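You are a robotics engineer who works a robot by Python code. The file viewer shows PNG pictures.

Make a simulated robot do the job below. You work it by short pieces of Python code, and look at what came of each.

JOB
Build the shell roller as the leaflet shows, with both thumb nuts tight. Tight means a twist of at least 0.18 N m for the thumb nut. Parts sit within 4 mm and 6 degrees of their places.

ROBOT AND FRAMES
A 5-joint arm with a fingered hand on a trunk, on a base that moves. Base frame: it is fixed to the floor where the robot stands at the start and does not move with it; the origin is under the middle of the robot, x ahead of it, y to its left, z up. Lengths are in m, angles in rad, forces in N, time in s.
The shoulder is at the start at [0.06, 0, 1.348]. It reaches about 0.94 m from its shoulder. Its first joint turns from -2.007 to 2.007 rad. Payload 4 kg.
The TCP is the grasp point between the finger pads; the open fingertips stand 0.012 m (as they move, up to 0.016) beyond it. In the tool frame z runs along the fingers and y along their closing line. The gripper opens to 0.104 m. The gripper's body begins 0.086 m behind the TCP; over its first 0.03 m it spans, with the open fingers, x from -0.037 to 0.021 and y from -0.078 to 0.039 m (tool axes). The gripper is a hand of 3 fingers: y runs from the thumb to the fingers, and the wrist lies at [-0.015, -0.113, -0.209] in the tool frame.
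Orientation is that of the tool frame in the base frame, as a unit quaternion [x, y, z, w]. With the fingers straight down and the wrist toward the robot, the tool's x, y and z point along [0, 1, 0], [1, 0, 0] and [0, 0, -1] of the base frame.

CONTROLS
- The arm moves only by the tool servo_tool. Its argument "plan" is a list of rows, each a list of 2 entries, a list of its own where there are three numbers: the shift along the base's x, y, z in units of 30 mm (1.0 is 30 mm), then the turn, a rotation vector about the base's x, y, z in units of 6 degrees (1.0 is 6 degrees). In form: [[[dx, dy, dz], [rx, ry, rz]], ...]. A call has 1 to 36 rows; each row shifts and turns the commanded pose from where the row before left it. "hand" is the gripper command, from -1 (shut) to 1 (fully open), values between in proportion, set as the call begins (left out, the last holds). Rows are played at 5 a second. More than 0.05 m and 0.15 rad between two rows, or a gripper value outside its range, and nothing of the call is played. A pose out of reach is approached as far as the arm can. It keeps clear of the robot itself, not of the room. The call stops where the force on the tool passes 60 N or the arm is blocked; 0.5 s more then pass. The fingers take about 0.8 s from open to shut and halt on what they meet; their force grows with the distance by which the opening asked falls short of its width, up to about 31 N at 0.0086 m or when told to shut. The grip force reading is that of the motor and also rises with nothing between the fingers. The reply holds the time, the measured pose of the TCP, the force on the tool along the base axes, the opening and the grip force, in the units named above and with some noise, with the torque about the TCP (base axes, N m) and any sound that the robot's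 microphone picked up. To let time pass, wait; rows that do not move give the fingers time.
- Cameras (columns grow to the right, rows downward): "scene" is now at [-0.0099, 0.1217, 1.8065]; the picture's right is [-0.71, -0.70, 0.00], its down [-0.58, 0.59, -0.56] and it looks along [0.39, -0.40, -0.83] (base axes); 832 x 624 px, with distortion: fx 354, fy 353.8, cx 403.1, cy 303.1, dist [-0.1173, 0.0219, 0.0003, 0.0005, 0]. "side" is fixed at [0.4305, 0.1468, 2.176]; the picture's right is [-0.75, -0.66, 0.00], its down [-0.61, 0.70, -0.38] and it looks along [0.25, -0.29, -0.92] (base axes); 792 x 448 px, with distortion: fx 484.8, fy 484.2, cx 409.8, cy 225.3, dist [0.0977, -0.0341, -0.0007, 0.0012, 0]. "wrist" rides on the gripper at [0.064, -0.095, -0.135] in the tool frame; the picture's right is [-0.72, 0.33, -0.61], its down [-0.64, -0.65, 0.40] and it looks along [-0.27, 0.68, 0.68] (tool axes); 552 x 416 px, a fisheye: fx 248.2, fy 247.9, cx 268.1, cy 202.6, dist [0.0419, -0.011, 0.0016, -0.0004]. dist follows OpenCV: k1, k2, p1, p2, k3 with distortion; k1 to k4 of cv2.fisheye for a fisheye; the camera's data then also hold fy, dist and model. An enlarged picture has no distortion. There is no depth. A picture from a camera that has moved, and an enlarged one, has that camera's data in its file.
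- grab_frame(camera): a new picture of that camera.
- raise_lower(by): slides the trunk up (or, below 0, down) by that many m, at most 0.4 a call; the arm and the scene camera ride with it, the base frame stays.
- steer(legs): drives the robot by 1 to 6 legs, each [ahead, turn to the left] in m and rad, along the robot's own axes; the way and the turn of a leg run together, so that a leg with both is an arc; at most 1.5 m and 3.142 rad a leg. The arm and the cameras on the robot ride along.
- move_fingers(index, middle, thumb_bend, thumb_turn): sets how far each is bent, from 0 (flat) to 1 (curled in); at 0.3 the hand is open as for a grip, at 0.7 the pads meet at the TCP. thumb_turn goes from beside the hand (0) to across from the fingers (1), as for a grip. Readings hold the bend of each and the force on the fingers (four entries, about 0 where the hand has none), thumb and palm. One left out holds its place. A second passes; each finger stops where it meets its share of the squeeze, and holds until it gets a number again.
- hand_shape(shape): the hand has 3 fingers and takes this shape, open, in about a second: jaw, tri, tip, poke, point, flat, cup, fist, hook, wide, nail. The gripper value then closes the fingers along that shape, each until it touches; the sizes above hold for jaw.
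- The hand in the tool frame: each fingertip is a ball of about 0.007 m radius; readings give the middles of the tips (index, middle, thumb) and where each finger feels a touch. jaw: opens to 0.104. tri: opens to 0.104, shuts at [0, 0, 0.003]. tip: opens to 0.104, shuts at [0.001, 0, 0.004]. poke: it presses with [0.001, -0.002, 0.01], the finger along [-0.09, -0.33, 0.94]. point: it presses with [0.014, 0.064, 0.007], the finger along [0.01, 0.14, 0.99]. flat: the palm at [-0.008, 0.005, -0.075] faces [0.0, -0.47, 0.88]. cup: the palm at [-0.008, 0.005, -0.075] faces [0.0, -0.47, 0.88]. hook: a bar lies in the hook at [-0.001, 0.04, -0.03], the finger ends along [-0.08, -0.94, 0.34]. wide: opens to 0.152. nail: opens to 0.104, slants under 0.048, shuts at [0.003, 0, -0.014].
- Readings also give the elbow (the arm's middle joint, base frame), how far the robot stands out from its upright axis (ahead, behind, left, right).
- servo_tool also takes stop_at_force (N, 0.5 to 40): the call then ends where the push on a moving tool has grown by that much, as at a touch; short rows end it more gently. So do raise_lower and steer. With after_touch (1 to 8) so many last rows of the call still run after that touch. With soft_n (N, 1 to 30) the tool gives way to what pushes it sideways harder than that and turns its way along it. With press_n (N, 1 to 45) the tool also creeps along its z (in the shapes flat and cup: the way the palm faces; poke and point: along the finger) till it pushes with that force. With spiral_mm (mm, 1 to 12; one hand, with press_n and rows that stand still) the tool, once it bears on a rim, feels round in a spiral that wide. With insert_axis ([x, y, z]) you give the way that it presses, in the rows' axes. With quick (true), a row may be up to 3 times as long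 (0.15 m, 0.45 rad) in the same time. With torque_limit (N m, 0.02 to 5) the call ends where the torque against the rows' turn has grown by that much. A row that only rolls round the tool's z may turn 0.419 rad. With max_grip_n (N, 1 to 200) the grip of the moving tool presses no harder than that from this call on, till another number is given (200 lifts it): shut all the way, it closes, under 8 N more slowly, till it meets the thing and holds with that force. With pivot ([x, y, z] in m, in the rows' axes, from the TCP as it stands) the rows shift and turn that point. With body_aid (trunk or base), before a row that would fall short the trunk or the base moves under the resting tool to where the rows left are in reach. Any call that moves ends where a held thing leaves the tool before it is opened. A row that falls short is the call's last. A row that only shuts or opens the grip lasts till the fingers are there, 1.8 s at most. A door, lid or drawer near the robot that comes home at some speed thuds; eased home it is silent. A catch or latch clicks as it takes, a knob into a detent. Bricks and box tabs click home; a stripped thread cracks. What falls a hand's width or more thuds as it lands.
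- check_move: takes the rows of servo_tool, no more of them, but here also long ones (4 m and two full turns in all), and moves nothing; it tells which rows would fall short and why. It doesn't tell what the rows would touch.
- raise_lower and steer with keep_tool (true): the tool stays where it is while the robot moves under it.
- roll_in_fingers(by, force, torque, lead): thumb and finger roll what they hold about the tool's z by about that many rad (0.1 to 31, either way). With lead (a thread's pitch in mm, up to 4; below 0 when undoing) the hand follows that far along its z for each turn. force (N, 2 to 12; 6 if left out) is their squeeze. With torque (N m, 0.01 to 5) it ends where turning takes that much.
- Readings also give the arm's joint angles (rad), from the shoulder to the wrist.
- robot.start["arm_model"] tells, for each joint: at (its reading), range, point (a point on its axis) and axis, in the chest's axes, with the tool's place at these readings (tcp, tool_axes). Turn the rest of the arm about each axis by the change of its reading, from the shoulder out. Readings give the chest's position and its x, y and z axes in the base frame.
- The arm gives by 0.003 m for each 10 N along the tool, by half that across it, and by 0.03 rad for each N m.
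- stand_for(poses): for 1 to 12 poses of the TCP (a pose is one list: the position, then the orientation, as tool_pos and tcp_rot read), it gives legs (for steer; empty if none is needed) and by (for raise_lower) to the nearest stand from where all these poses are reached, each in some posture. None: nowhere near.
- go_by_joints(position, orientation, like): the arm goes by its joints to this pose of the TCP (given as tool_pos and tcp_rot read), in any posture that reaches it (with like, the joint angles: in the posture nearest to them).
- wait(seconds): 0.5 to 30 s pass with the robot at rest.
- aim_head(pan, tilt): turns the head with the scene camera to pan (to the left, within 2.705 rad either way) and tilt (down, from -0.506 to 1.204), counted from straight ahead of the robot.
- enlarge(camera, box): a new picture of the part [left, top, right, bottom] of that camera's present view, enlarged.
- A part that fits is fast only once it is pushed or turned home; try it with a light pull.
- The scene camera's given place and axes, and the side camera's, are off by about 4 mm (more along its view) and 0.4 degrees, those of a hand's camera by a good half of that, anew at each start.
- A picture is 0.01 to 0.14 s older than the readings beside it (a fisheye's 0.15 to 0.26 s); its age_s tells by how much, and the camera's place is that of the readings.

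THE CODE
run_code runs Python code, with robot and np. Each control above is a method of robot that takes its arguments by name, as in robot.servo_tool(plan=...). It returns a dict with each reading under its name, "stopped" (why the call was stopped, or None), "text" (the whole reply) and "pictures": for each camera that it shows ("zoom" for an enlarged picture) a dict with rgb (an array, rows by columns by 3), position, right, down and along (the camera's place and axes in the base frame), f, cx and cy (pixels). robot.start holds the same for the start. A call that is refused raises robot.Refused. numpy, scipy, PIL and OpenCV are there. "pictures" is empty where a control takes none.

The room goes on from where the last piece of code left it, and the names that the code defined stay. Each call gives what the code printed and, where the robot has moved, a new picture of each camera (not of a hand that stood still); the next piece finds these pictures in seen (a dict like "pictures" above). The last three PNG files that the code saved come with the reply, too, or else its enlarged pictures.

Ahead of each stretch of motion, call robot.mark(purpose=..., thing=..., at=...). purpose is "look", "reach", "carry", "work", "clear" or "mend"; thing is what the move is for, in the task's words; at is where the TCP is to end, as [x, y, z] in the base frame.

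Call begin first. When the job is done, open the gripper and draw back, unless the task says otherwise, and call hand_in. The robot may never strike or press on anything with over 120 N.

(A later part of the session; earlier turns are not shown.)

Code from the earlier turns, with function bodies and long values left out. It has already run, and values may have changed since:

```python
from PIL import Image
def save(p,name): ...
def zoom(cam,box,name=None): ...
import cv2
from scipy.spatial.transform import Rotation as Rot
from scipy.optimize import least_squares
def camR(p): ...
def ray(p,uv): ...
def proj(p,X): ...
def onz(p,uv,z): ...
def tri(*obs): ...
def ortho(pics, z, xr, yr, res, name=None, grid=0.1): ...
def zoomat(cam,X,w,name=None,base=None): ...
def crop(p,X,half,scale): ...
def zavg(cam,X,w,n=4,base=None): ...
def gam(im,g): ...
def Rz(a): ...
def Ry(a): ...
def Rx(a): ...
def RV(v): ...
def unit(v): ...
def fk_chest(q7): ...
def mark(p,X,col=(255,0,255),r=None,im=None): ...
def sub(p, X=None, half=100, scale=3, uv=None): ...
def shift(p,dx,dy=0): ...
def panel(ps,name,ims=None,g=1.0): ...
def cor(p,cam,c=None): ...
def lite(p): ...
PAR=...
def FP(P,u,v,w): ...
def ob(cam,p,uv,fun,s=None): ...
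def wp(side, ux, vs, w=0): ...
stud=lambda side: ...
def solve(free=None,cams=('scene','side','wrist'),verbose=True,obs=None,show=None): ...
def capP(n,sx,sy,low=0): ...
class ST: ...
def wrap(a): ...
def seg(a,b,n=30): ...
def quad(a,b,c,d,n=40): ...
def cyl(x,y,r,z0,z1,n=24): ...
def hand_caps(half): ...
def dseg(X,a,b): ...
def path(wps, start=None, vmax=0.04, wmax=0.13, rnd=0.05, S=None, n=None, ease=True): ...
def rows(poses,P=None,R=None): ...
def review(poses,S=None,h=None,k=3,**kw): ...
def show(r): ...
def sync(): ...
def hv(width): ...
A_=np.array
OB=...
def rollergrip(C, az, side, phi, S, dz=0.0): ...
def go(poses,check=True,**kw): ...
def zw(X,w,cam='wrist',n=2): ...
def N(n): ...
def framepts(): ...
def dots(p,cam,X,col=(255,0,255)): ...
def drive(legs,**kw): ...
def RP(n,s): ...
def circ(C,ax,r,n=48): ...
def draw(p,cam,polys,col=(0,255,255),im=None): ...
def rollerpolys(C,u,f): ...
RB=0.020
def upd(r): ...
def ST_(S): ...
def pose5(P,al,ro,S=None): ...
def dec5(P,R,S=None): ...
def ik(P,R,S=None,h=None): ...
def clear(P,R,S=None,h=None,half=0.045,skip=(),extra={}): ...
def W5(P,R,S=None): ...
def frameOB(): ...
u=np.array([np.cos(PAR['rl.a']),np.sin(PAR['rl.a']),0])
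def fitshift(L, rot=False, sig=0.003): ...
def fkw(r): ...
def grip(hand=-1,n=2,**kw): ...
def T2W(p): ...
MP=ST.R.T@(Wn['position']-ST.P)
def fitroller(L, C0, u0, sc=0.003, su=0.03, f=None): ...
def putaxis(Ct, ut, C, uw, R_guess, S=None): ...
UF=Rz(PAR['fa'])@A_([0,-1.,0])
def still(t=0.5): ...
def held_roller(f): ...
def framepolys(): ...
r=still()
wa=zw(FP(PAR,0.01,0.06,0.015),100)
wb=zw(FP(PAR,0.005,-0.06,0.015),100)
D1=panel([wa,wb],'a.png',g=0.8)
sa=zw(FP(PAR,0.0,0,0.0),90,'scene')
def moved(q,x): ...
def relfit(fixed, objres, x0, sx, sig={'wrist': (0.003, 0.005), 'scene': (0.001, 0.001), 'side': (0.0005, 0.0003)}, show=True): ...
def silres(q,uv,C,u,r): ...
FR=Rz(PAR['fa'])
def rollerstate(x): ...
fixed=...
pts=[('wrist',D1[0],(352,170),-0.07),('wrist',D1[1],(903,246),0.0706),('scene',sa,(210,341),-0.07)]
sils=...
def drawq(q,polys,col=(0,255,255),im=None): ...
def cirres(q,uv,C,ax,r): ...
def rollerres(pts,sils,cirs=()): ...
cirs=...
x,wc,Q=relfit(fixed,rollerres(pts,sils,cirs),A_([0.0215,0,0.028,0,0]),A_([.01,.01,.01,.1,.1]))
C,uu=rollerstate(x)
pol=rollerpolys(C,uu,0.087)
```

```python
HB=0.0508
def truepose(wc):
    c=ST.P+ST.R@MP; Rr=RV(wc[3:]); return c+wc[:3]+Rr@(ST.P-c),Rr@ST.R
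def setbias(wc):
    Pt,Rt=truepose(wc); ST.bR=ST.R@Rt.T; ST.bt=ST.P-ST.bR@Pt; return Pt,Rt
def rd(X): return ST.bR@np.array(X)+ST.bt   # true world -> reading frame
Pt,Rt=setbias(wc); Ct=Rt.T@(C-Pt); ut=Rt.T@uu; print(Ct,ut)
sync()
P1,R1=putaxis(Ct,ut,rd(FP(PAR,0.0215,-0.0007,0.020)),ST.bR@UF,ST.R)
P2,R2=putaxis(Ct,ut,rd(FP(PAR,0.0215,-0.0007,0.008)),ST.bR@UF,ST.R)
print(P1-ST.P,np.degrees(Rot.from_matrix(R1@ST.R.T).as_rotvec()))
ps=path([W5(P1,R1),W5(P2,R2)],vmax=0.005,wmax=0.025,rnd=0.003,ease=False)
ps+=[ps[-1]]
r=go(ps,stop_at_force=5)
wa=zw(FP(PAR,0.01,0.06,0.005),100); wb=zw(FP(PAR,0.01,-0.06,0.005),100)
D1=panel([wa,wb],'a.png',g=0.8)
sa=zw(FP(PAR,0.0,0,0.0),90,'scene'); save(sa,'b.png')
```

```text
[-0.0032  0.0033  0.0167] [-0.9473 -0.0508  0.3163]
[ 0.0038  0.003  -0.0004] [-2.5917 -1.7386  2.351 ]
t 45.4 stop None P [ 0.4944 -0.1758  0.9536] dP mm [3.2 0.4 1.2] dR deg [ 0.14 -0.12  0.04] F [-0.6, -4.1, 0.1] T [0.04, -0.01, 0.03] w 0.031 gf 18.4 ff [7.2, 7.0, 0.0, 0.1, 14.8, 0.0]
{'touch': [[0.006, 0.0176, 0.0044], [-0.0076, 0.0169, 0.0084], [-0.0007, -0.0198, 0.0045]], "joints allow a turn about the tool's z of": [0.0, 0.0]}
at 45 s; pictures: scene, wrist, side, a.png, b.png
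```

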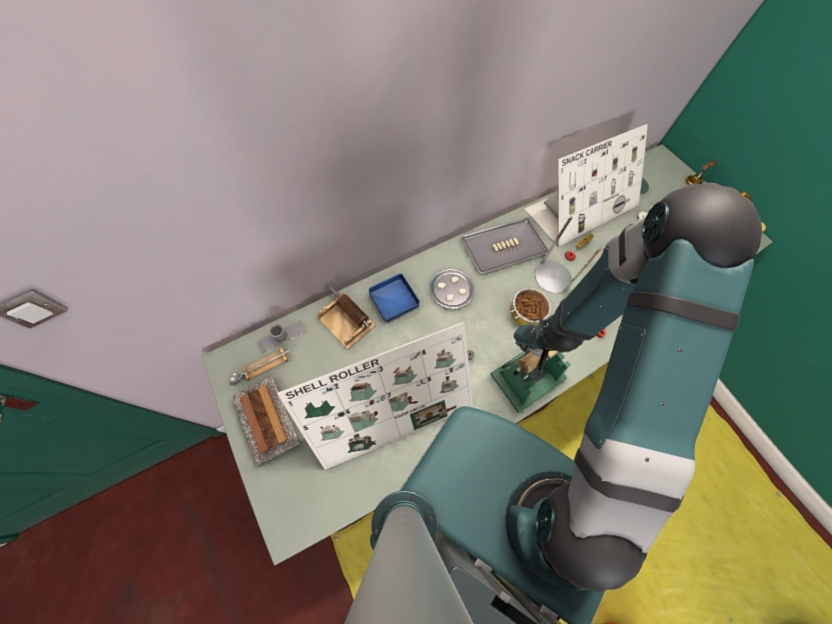

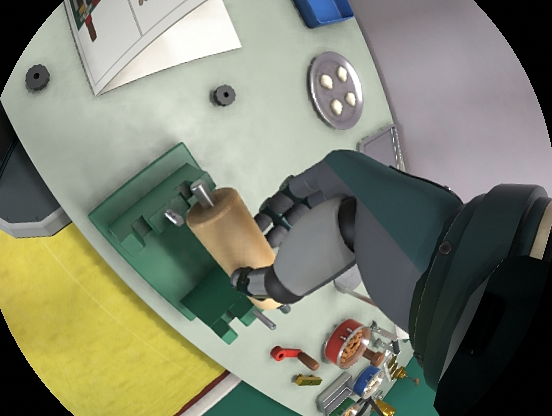

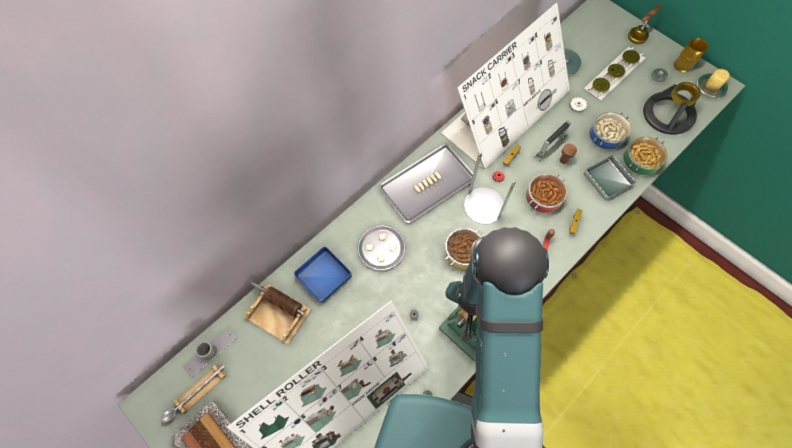

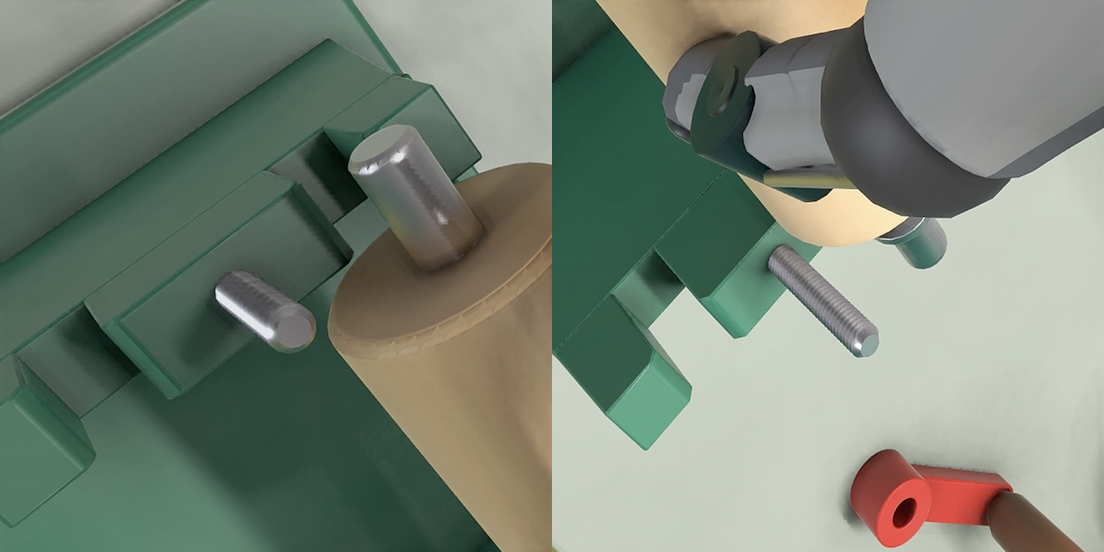

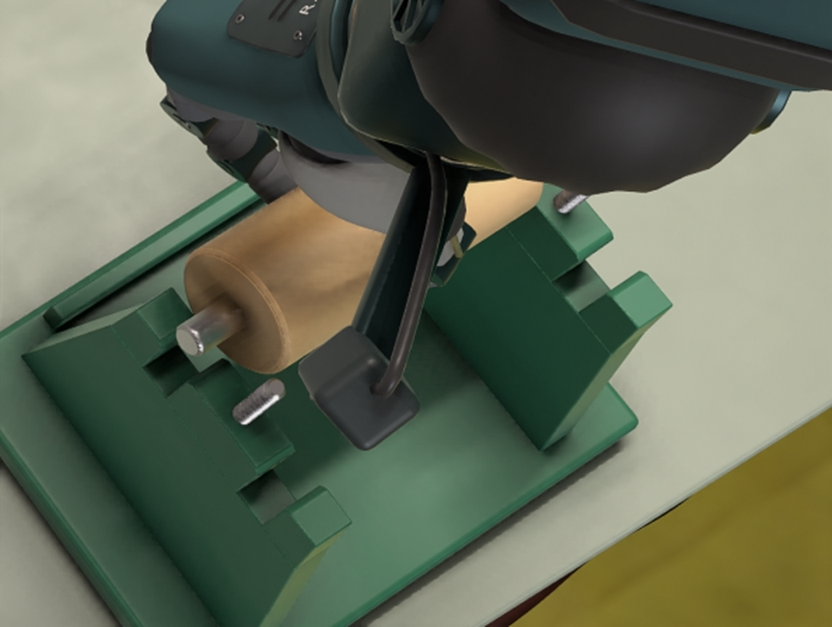

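```python
fixed=[('wrist',D1[0],(294,332),stud(1)(PAR)),('wrist',D1[0],(432,85),wp(1,'+Xo',1)(PAR)),('wrist',D1[0],(482,156),wp(1,'+Xo',-1)(PAR)),('wrist',D1[0],(11,527),wp(1,'-Xo',-1)(PAR)),
 ('wrist',D1[0],(179,391),wp(1,'-Xb',-1)(PAR)),('wrist',D1[1],(869,346),stud(-1)(PAR)),('wrist',D1[1],(607,416),wp(-1,'-Xo',1)(PAR)),('wrist',D1[1],(646,451),wp(-1,'-Xo',-1)(PAR)),('wrist',D1[1],(904,513),N('ck')),
 ('scene',sa,(276,388),stud(1)(PAR)),('scene',sa,(673,304),wp(-1,'-Xo',-1)(PAR)),('scene',sa,(353,521),wp(1,'-Xo',-1)(PAR))]
pts=[('wrist',D1[0],(380,148),-0.07),('scene',sa,(187,341),-0.07)]
sils=[('wrist',D1[0],(345,365)),('wrist',D1[0],(500,550)),('wrist',D1[1],(597,2)),('wrist',D1[1],(664,82)),('wrist',D1[1],(775,220)),('scene',sa,(215,239)),('scene',sa,(295,189)),('scene',sa,(320,344)),('scene',sa,(520,218))]
cirs=[('wrist',D1[1],uv,0.0497,0.0198) for uv in [(810,243),(840,246),(875,238),(900,224)]]+[('scene',sa,uv,0.0497,0.0198) for uv in [(542,192)]]+[('wrist',D1[1],uv,0.0866,0.0045) for uv in [(925,268),(945,253)]]
x,wc,Q=relfit(fixed,rollerres(pts,sils,cirs),A_([0.0215,0,0.008,0,0]),A_([.01,.01,.01,.1,.1]))
C,uu=rollerstate(x); pol=rollerpolys(C,uu,0.087)
panel([wa,wb],'a.png',[drawq(Q('wrist',p),pol,im=drawq(Q('wrist',p),framepolys(),(255,0,255))) for p in (wa,wb)],g=0.8)
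def cmdoff():
    t=robot.check_move(plan=[[[0,0,0],[0,0,0]]])['text']; T=np.array(eval(t.split('(base frame): ')[1].split('\n')[0]))
    return (T-(np.array(ST.r['fingertips'])@ST.R.T+ST.P)).mean(0)
print(cmdoff())
```

```text
fixed res [-1. -1. -0. -1. -0.  0. -1.  1.  2.  2.  1.  0. -1. -1.  1.  0. -0. -0.  1. -0. -1.  0. -1.  1.]
obj res [-0.  0.  0.  1.  2.  0. -0. -1.  0. -1. -1. -1.  2.  0.  1. -0. -0.  2. -0. -0.]
x [ 23.5  -0.6  11.7  -0.9 -97.5] sd [0.2 0.5 1.  3.1 8.2]
wrist cam [-2.5 -0.5  2.6  1.   2.1  3.3] scene [-0.2 -0.   0.1 -0.   0.2 -0. ]
[-0.0009 -0.0007  0.0005]
at 45 s; pictures: scene, wrist, side, a.png
```

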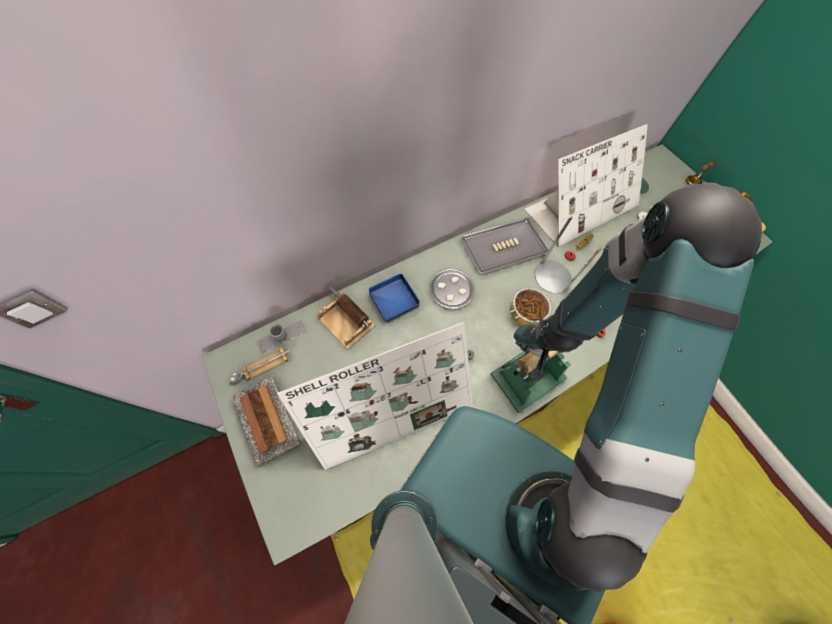

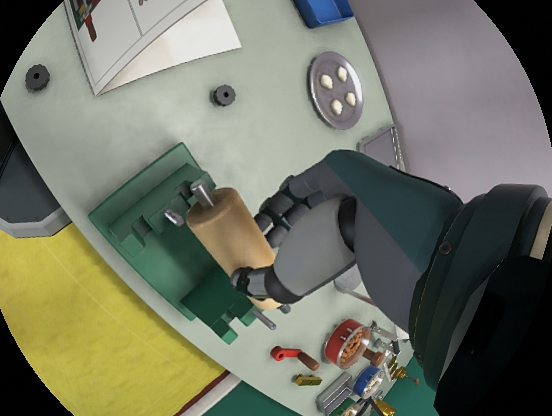

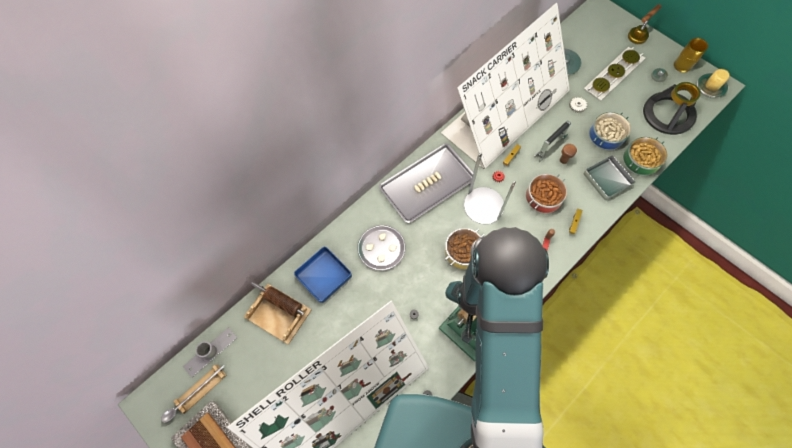

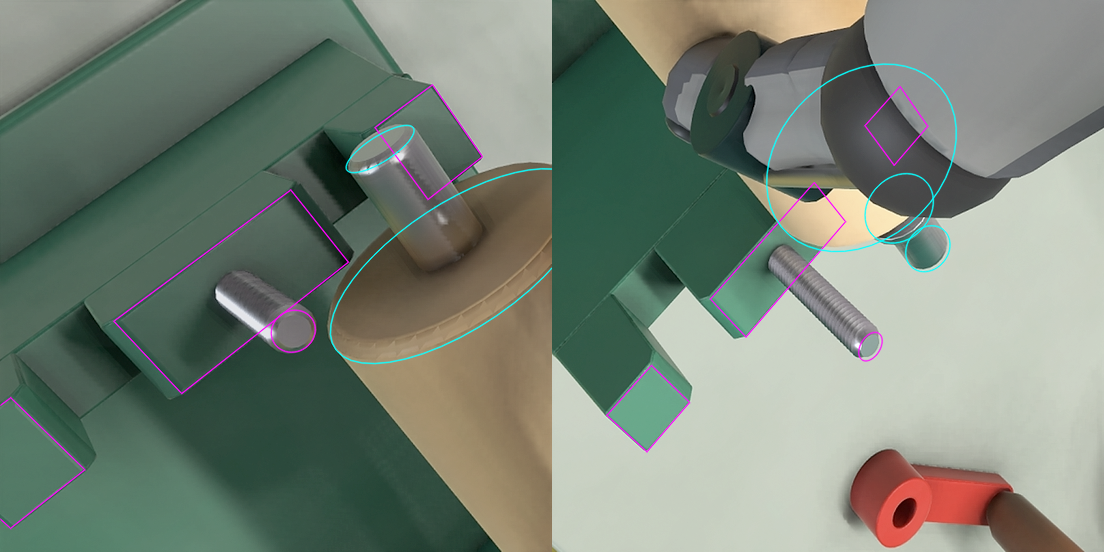

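```python
HB=0.0515
Pt,Rt=setbias(wc); Ct=Rt.T@(C-Pt); ut=Rt.T@uu; print(Ct,ut)
sync()
uw=ST.bR@FR@unit([0,-1,-0.02])
P1,R1=putaxis(Ct,ut,rd(FP(PAR,0.0215,-0.0015,0.010)),uw,ST.R)
P2,R2=putaxis(Ct,ut,rd(FP(PAR,0.0215,-0.0012,-0.0145)),uw,ST.R)
print(P1-ST.P,np.degrees(Rot.from_matrix(R1@ST.R.T).as_rotvec()))
ps=path([W5(P1,R1),W5(P2,R2)],vmax=0.004,wmax=0.025,rnd=0.002,ease=False)
ps+=[ps[-1]]
r=go(ps,stop_at_force=7)
wa=zw(FP(PAR,0.01,0.06,-0.005),100); wb=zw(FP(PAR,0.01,-0.06,-0.005),100)
D1=panel([wa,wb],'a.png',g=0.8)
sa=zw(FP(PAR,0.0,0,0.0),90,'scene'); save(sa,'b.png')
```

```text
[-0.0042 -0.0001  0.0159] [-0.9174 -0.0084  0.3979]
[-0.0028  0.0002 -0.002 ] [-4.5817 -3.8076 -0.1903]
t 47.5 stop stopped in row 8: the force on the tool changed by as much as was asked; the commanded pose now lies on the row's line, as far along as the tool got P [ 0.4944 -0.177   0.9493] dP mm [ 2.8 -1.6 22.2] dR deg [-0.24 -0.13  0.18] F [-0.1, -5.6, 3.5] T [0.04, -0.07, 0.18] w 0.0288 gf 18.0 ff [6.2, 7.3, 0.1, 0.0, 15.4, 0.0]
{'touch': [[0.0062, 0.016, 0.0044], [-0.0071, 0.015, 0.0108], [-0.0001, -0.0187, 0.0039]], "joints allow a turn about the tool's z of": [0.0, 0.0], 'stopped in row 8': "the force on the tool changed by as much as was asked; the commanded pose now lies on the row's line, as far along as the tool got"}
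at 48 s; pictures: scene, wrist, side, a.png, b.png
```

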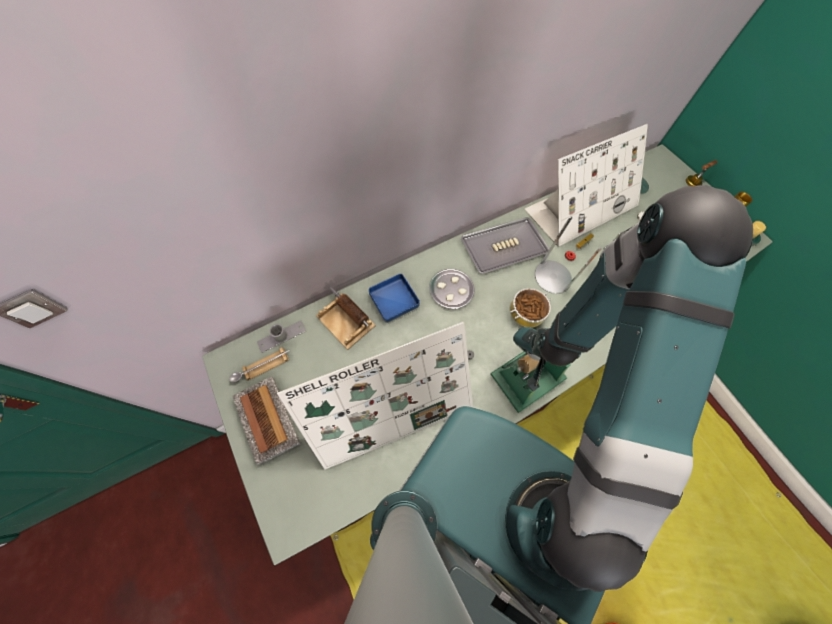

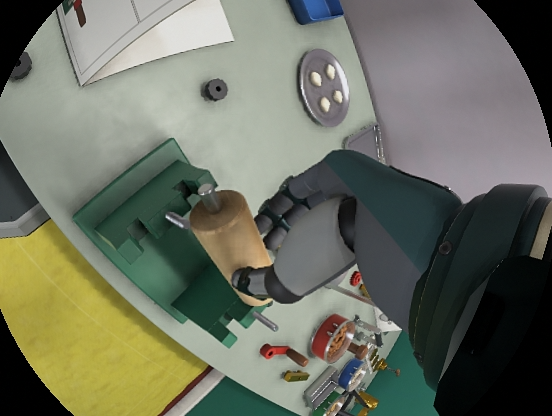

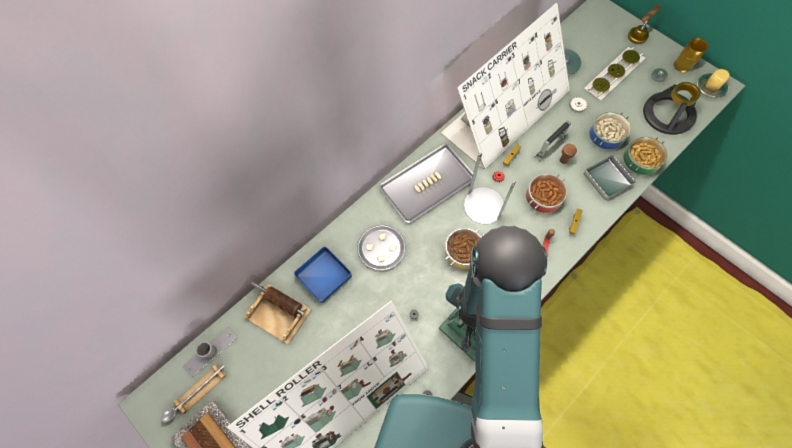

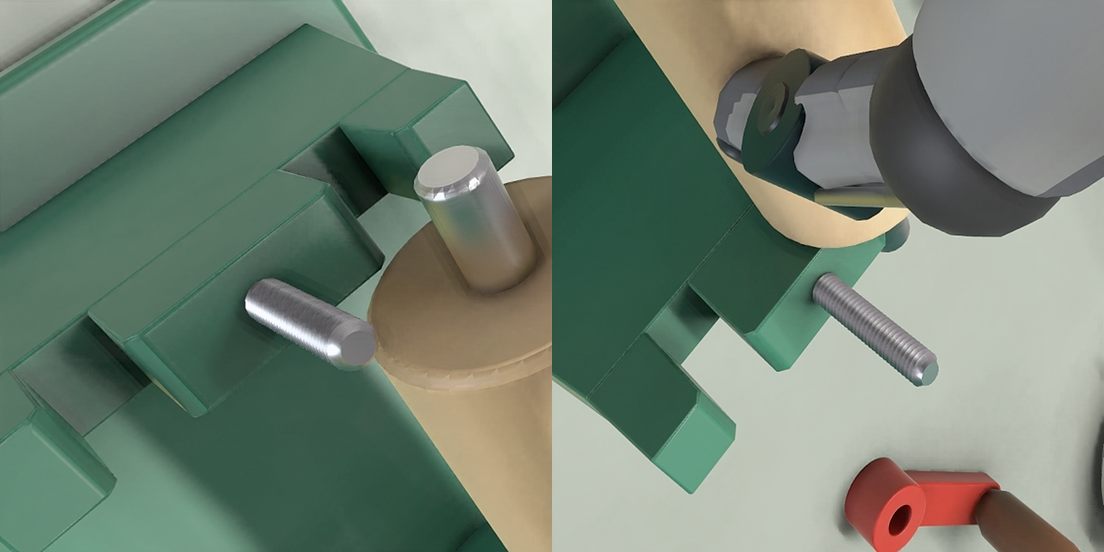

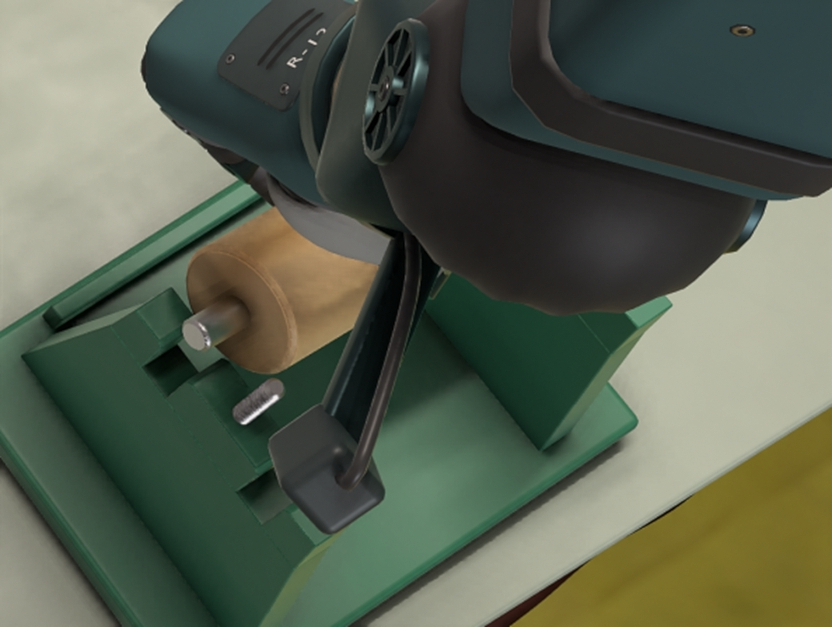

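```python
fixed=[('wrist',D1[0],(357,349),stud(1)(PAR)),('wrist',D1[0],(468,81),wp(1,'+Xo',1)(PAR)),('wrist',D1[0],(514,155),wp(1,'+Xo',-1)(PAR)),
 ('wrist',D1[0],(205,412),wp(1,'-Xb',-1)(PAR)),('wrist',D1[1],(929,374),stud(-1)(PAR)),('wrist',D1[1],(652,459),wp(-1,'-Xo',1)(PAR)),('wrist',D1[1],(692,493),wp(-1,'-Xo',-1)(PAR)),('wrist',D1[1],(900,520),N('ck')),
 ('scene',sa,(276,388),stud(1)(PAR)),('scene',sa,(673,304),wp(-1,'-Xo',-1)(PAR))]
pts=[('wrist',D1[0],(449,168),-0.07),('scene',sa,(195,335),-0.07)]
sils=[('wrist',D1[0],(400,397)),('wrist',D1[0],(497,550)),('wrist',D1[1],(616,2)),('wrist',D1[1],(715,145)),('wrist',D1[1],(760,210)),('wrist',D1[1],(896,2)),('scene',sa,(225,238)),('scene',sa,(272,210)),('scene',sa,(320,350)),('scene',sa,(348,333))]
cirs=[('wrist',D1[1],uv,0.0503,0.0198) for uv in [(800,243),(830,248),(870,241),(900,222)]]+[('wrist',D1[1],uv,0.0866,0.0045) for uv in [(893,251),(909,234)]]
x,wc,Q=relfit(fixed,rollerres(pts,sils,cirs),A_([0.0215,0,0.008,0,-0.15]),A_([.01,.01,.01,.1,.2]))
C,uu=rollerstate(x); pol=rollerpolys(C,uu,0.087)
panel([wa,wb],'a.png',[drawq(Q('wrist',p),pol,im=drawq(Q('wrist',p),framepolys(),(255,0,255))) for p in (wa,wb)],g=0.8)
Image.fromarray(drawq(Q('scene',sa),pol,im=drawq(Q('scene',sa),framepolys(),(255,0,255)))).save('b.png')
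Pt,Rt=setbias(wc); Ct=Rt.T@(C-Pt); ut=Rt.T@uu; print(Ct,ut,ST.r['fingertips'])
```

```text
fixed res [-1. -0. -2. -0.  0.  0.  3. -1.  1. -0.  1.  2. -0.  1. -1. -2.  1.  0. -0.  1.]
obj res [-1. -0.  1.  2. -0.  7. -1. -1. -0.  1. -2. -1.  0.  0.  0.  1.  1.  2. -2. -1.]
x [  22.2   -1.4    3.8  -20.2 -241.8] sd [0.2 0.7 1.  3.6 7.1]
wrist cam [-3.2 -1.   1.7  2.6  2.9  1.1] scene [-0.1  0.   0.1  0.   0.  -0. ]
[-0.0014 -0.0001  0.018 ] [-0.8128  0.0591  0.5795] [[0.0049, 0.0205, 0.0031], [-0.0115, 0.0169, 0.0022], [-0.0013, -0.0232, 0.0025]]
at 48 s; pictures: a.png, b.png
```

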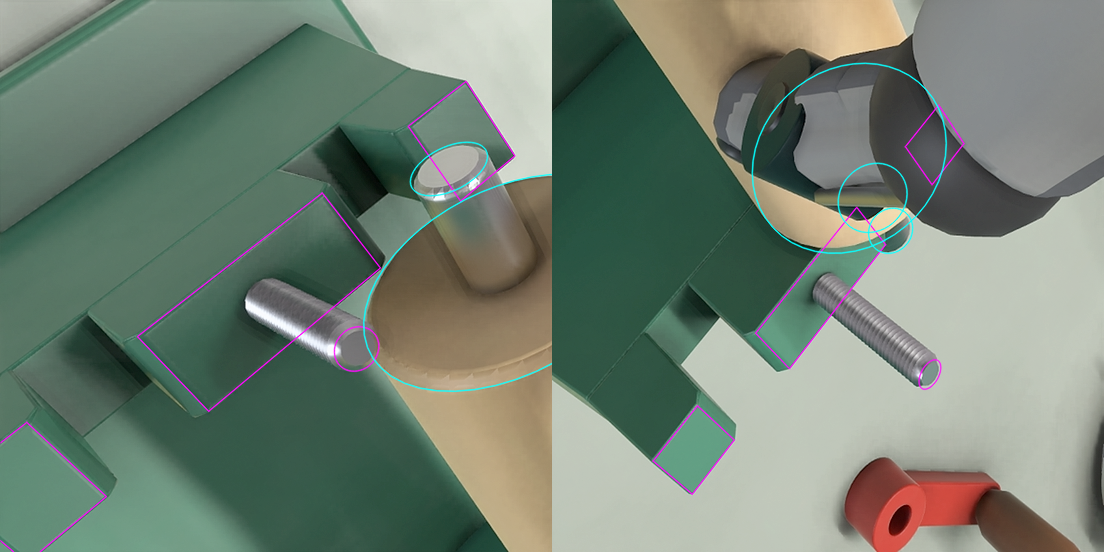

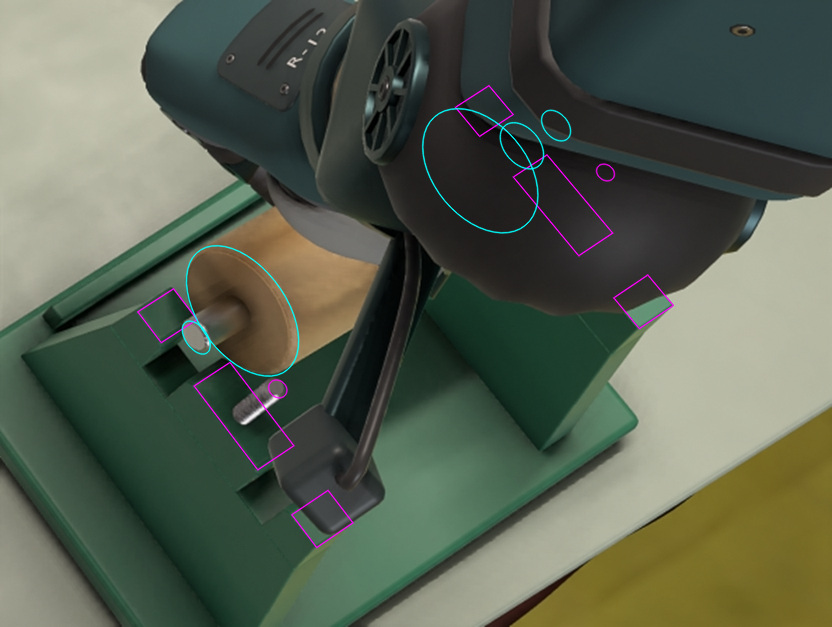

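```python
robot.mark(purpose='mend',thing='plain roller',at=(ST.P+[0,-0.003,0.003]).tolist())
sync(); g=W5(ST.P,ST.R)
ps=path([(ST.P+[-0.0005,-0.003,0.004],g[1],g[2])],n=3,ease=False); ps+=[ps[-1]]*2
r=go(ps); print(r['fingertips'])
wa=zw(FP(PAR,0.01,0.06,-0.005),100); wb=zw(FP(PAR,0.01,-0.06,-0.005),100)
D1=panel([wa,wb],'a.png',g=0.8)
```

```text
t 48.2 stop stopped in row 2: the held thing left the tool; the commanded pose is now the measured one P [ 0.4932 -0.1771  0.9481] dP mm [-0.7  2.9 -5.2] dR deg [0.22 0.2  0.14] F [0.1, -0.1, -0.4] T [0.02, 0.01, 0.01] w 0.0108 gf 18.4 ff [0.1, 0.0, 0.0, 0.0, 0.0, 0.0]
{"joints allow a turn about the tool's z of": [0.0, 0.0], 'stopped in row 2': 'the held thing left the tool; the commanded pose is now the measured one'}
[[0.0059, 0.0088, 0.0021], [-0.0103, 0.0026, 0.0002], [0.0019, -0.0009, -0.0015]]
at 49 s; pictures: scene, wrist, side, a.png
```

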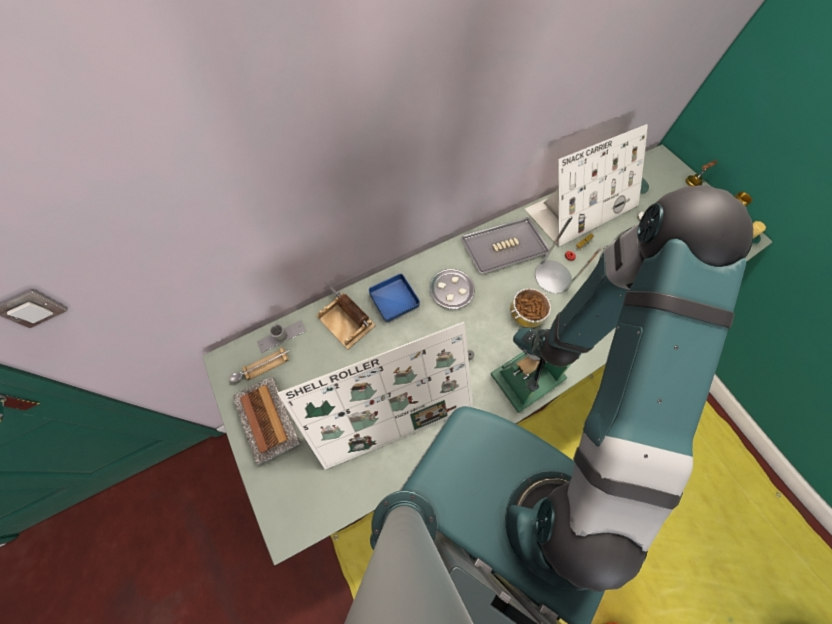

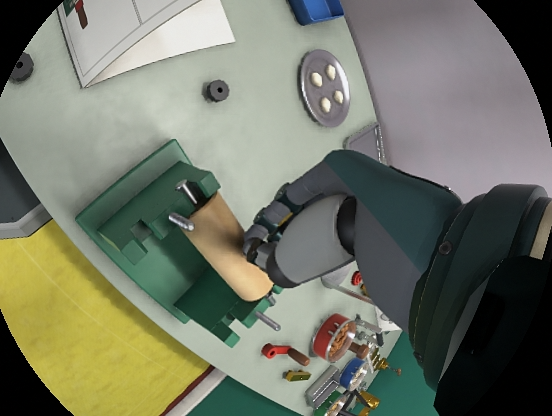

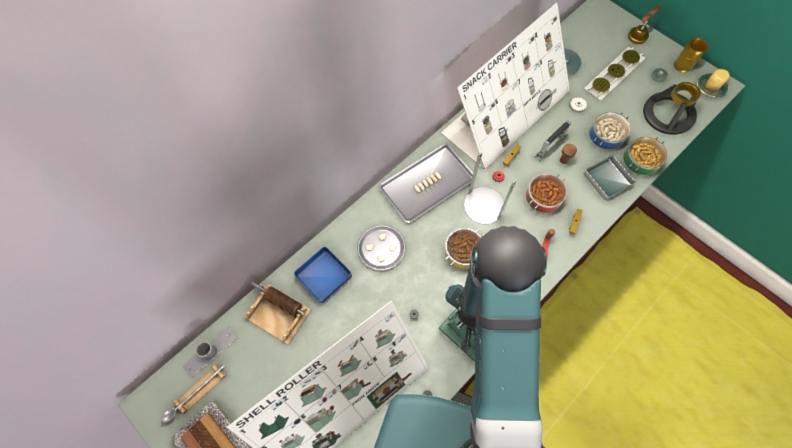

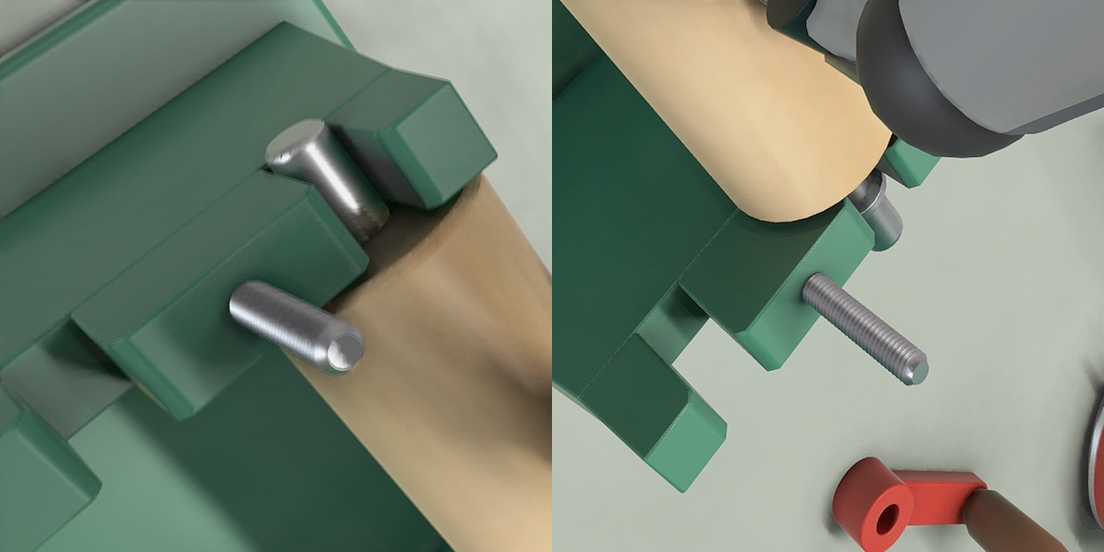

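```python
fixed=[('wrist',D1[0],(346,350),stud(1)(PAR)),('wrist',D1[0],(450,81),wp(1,'+Xo',1)(PAR)),('wrist',D1[0],(497,155),wp(1,'+Xo',-1)(PAR)),
 ('wrist',D1[0],(192,414),wp(1,'-Xb',-1)(PAR)),('wrist',D1[1],(919,373),stud(-1)(PAR)),('wrist',D1[1],(642,458),wp(-1,'-Xo',1)(PAR)),('wrist',D1[1],(683,492),wp(-1,'-Xo',-1)(PAR)),('wrist',D1[1],(887,519),N('ck'))]
pts=[('wrist',D1[0],(294,140),-0.07)]
sils=[('wrist',D1[0],(290,360)),('wrist',D1[0],(453,550)),('wrist',D1[0],(495,195)),('wrist',D1[0],(550,275)),('wrist',D1[1],(562,2)),('wrist',D1[1],(725,194))]
cirs=[('wrist',D1[1],uv,0.0503,0.0198) for uv in [(760,220),(790,222),(830,208),(870,174)]]+[('wrist',D1[1],uv,0.0866,0.0045) for uv in [(882,251),(902,232)]]
x,wc,Q=relfit(fixed,rollerres(pts,sils,cirs),A_([0.0215,0,-0.0165,0,0]),A_([.01,.01,.01,.1,.2]))
C,uu=rollerstate(x); pol=rollerpolys(C,uu,0.087)
panel([wa,wb],'a.png',[drawq(Q('wrist',p),pol,im=drawq(Q('wrist',p),framepolys(),(255,0,255))) for p in (wa,wb)],g=0.8)
sa=zw(FP(PAR,0.0,0,0.0),90,'scene'); Image.fromarray(drawq(Q('scene',sa),pol,im=drawq(Q('scene',sa),framepolys(),(255,0,255)))).save('b.png')
s6=zw((0.9,0.165,0.85),85,'scene'); Image.fromarray(draw(s6,'scene',rollerpolys(RP('rr',0)(PAR),u,0.103),im=dots(s6,'scene',[N('cr1'),N('cr2')]))).save('c.png')
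```

```text
fixed res [-2.  0. -1. -0.  0.  0.  2. -1. -0. -0.  2.  2. -0.  1. -1. -1.]
obj res [-1.  0.  1.  1. -0.  0. -1.  0.  1.  1.  0. -0. -0. -1.]
x [ 21.7  -1.7 -18.7  -3.4  20.4] sd [0.3 0.6 0.9 4.1 8.9]
wrist cam [-2.5 -0.7  3.2  1.   0.8  3. ] scene [0. 0. 0. 0. 0. 0.]
at 49 s; pictures: a.png, b.png, c.png
```

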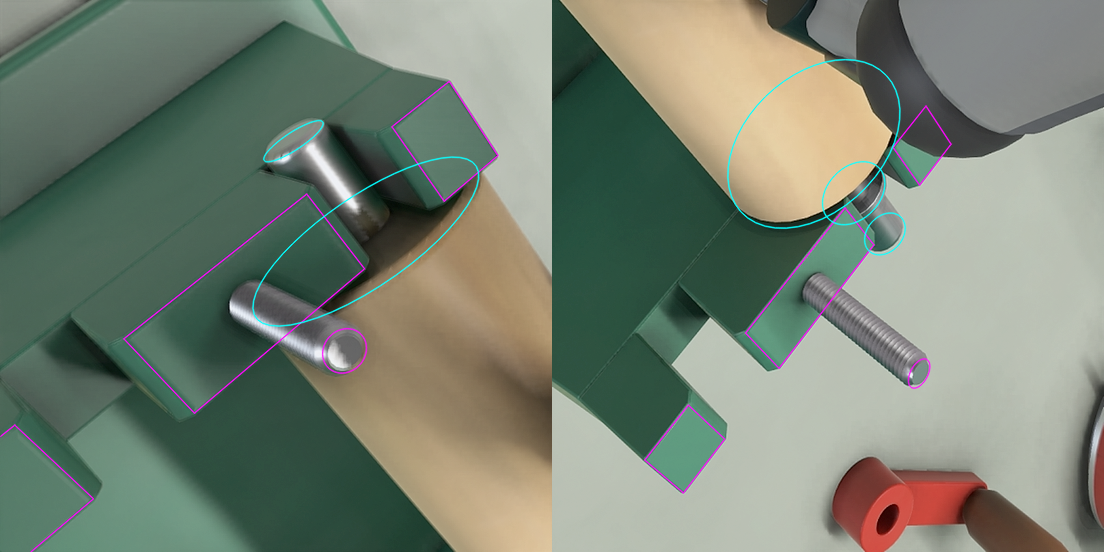

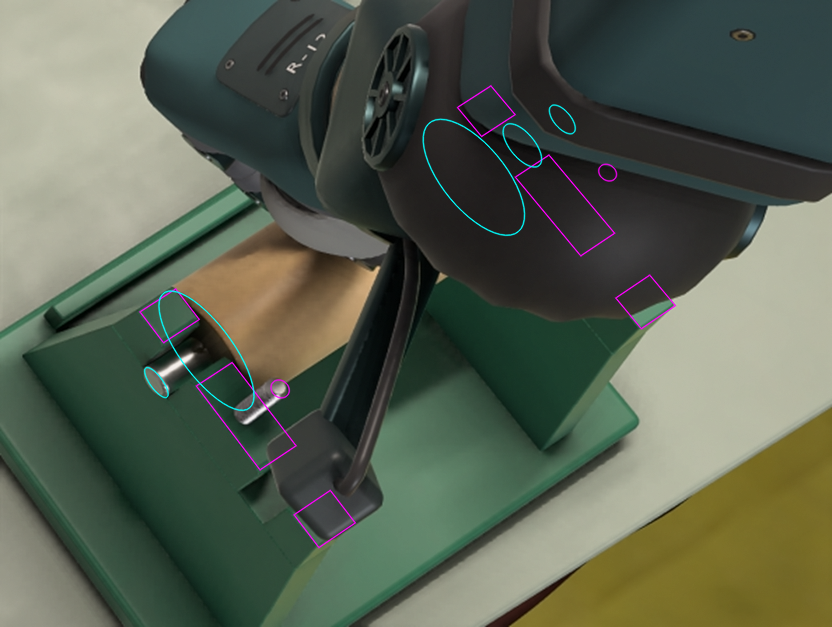

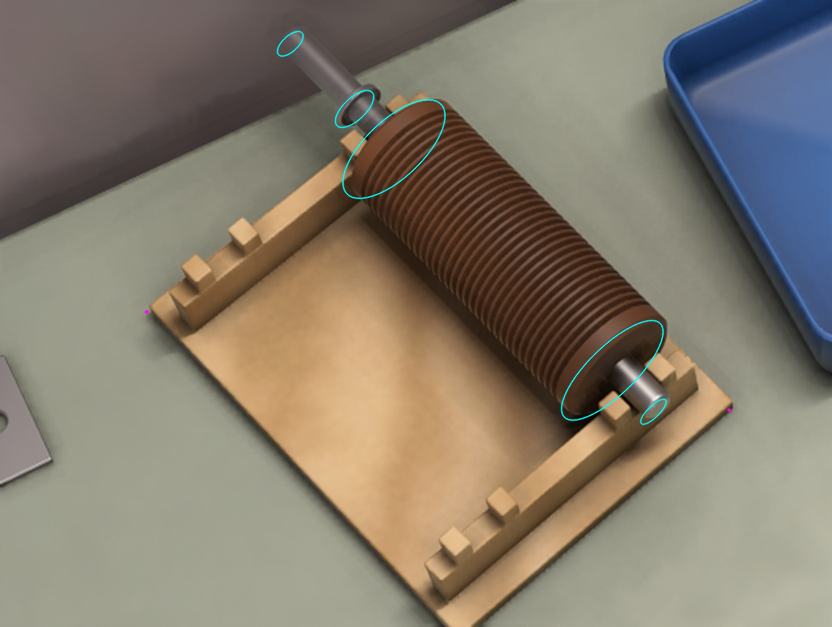

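```python
sc=cor(s6,'scene')
a=onz(sc,(653,407),PAR['rl.z']); b=onz(sc,(358,104),PAR['rl.z']); print(a,b,np.linalg.norm(a-b))
ur=unit(b-a); CR=(a+0.07*ur+b-0.0706*ur)/2; azr=np.arctan2(ur[1],ur[0]); print(CR,azr)
bt=onz(sc,[(667,50),(825,365)],0.843); print('blue',bt)
OB['blue']=np.r_[seg(bt[0],bt[1]),seg(bt[0],bt[0]+[0,-0.12,0]),seg(bt[1],bt[1]+[0,-0.12,0])]
Pg,Rg,t=rollergrip(CR+0.007*ur+[0.002,0.0033,-0.0015],azr,-1,np.radians(8),None,0.002); print(Pg,t,ik(Pg,Rg)[0],ik(Pg,Rg)[3],clear(Pg,Rg,half=0.032)[:4])
g=W5(Pg,Rg); Ppre=Pg-0.04*Rg[:,2]; sync(); g0=W5(ST.P,ST.R)
ps=path([(ST.P+[0.02,0,0.07],g0[1]+0.1,g0[2]+0.15),(A_([0.76,-0.1,1.05]),g[1],0.4),(A_([0.89,0.09,0.98]),g[1],g[2]),(Ppre,g[1],g[2])],rnd=[0.05,0.12,0.06])
review(ps,half=0.033,k=5); print(robot.check_move(plan=rows(ps))['text'])
```

```text
[0.834  0.1204 0.851 ] [0.9722 0.1451 0.851 ] 0.14038071909911634
[0.9028 0.1327 0.851 ] 0.1770772198747385
blue [[0.9401 0.053  0.843 ]
 [0.8206 0.0686 0.843 ]]
[0.9141 0.1363 0.8514] 36.0197776300668 [-1.1729  1.5037  0.9242  0.5906  1.4492] 0.6546347356579356 [(-0.001, 'table', 'f2t'), (0.011, 'blue', 'f2'), (0.019, 'wall', 'cam'), (0.096, 'leaflet', 'fore')]
21 rows; clear [(0.019, 'wall', 'cam', 20), (0.021, 'blue', 'f2t', 20), (0.03, 'table', 'f2t', 20), (0.041, 'frame', 'f1t', 0), (0.076, 'leaflet', 'thumbb', 7)]
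 q min [-1.14  0.65  1.03 -0.42 -1.01  0.34] max [-0.34  1.4   2.33  0.58  1.45  0.64]
every row is in reach
fingertips at the last pose, as now bent (base frame): [[0.919, 0.108, 0.875], [0.902, 0.112, 0.878], [0.913, 0.118, 0.885]]
at 49 s; pictures: scene, wrist, side
```

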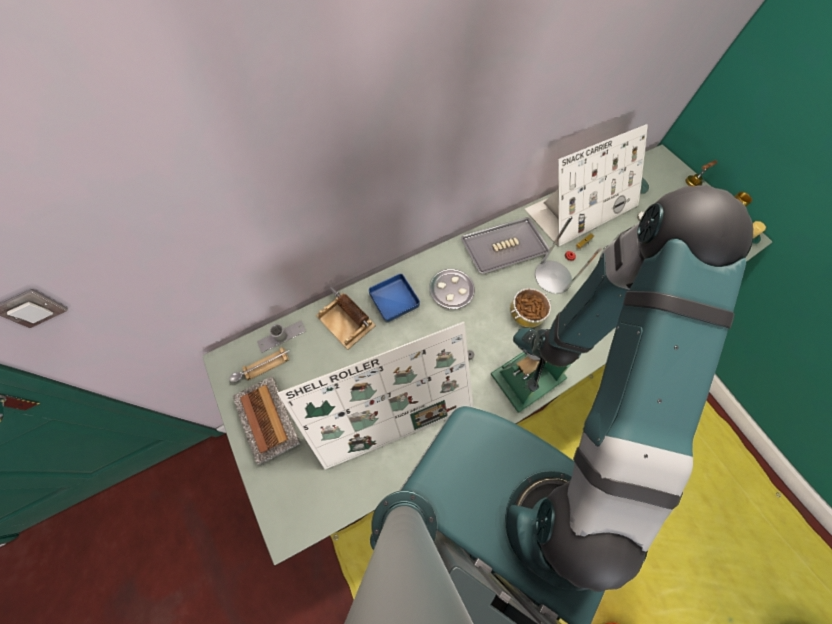

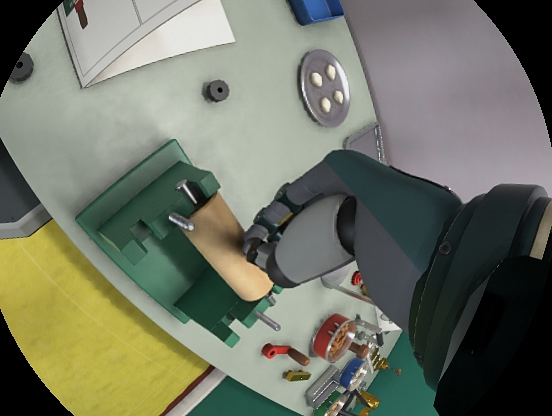

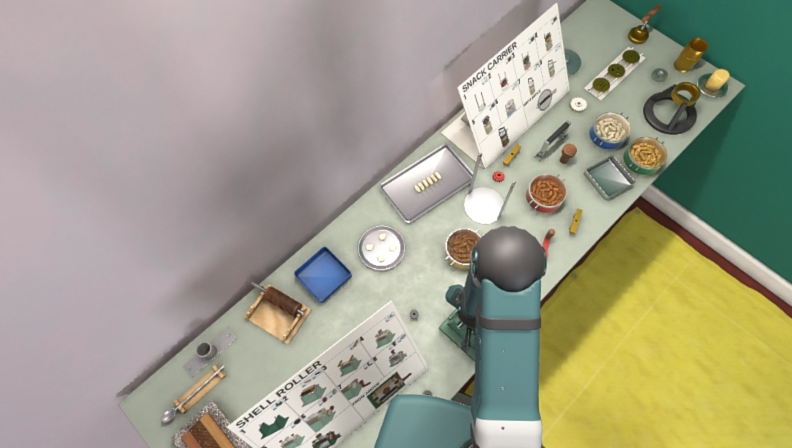

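```python
PHI=np.radians(10)
Pg,Rg,t=rollergrip(CR+0.007*ur+[0.002,0.0033,-0.0015],azr,-1,PHI,None,0.002)
g=W5(Pg,Rg); Ppre=Pg-0.04*Rg[:,2]
ps=path([(ST.P+[0.02,0,0.07],g0[1]+0.1,g0[2]+0.15),(A_([0.76,-0.1,1.05]),g[1],0.4),(A_([0.89,0.09,0.98]),g[1],g[2]),(Ppre,g[1],g[2])],rnd=[0.05,0.12,0.06])
ps+=[ps[-1]]*2
robot.mark(purpose='reach',thing='ridged roller',at=Pg.tolist())
r=go(ps,hand=hv(0.049)); print(r['fingertips'],cmdoff())
pol=rollerpolys(CR,ur,0.103)
wa=zw(CR+0.06*ur,110); wb=zw(CR-0.045*ur,110)
D1=panel([wa,wb],'a.png',[draw(p,'wrist',pol) for p in (wa,wb)],g=0.7)
```

```text
t 54.0 stop None P [0.9106 0.1131 0.8831] dP mm [-0.7  0.8 -0.3] dR deg [-0.06  0.16  0.01] F [0.3, -0.6, -0.1] T [0.01, -0.04, 0.02] w 0.047 gf 0.1 ff [0.0, 0.1, 0.0, 0.0, 0.0, 0.0]
{'mean force': [-0.05, 0.22, -0.26], "joints allow a turn about the tool's z of": [0.349, 0.0]}
[[0.006, 0.0323, 0.0041], [-0.0102, 0.0316, 0.0043], [-0.0002, -0.0328, 0.003]] [0.     0.     0.0002]
at 54 s; pictures: scene, wrist, side, a.png
```

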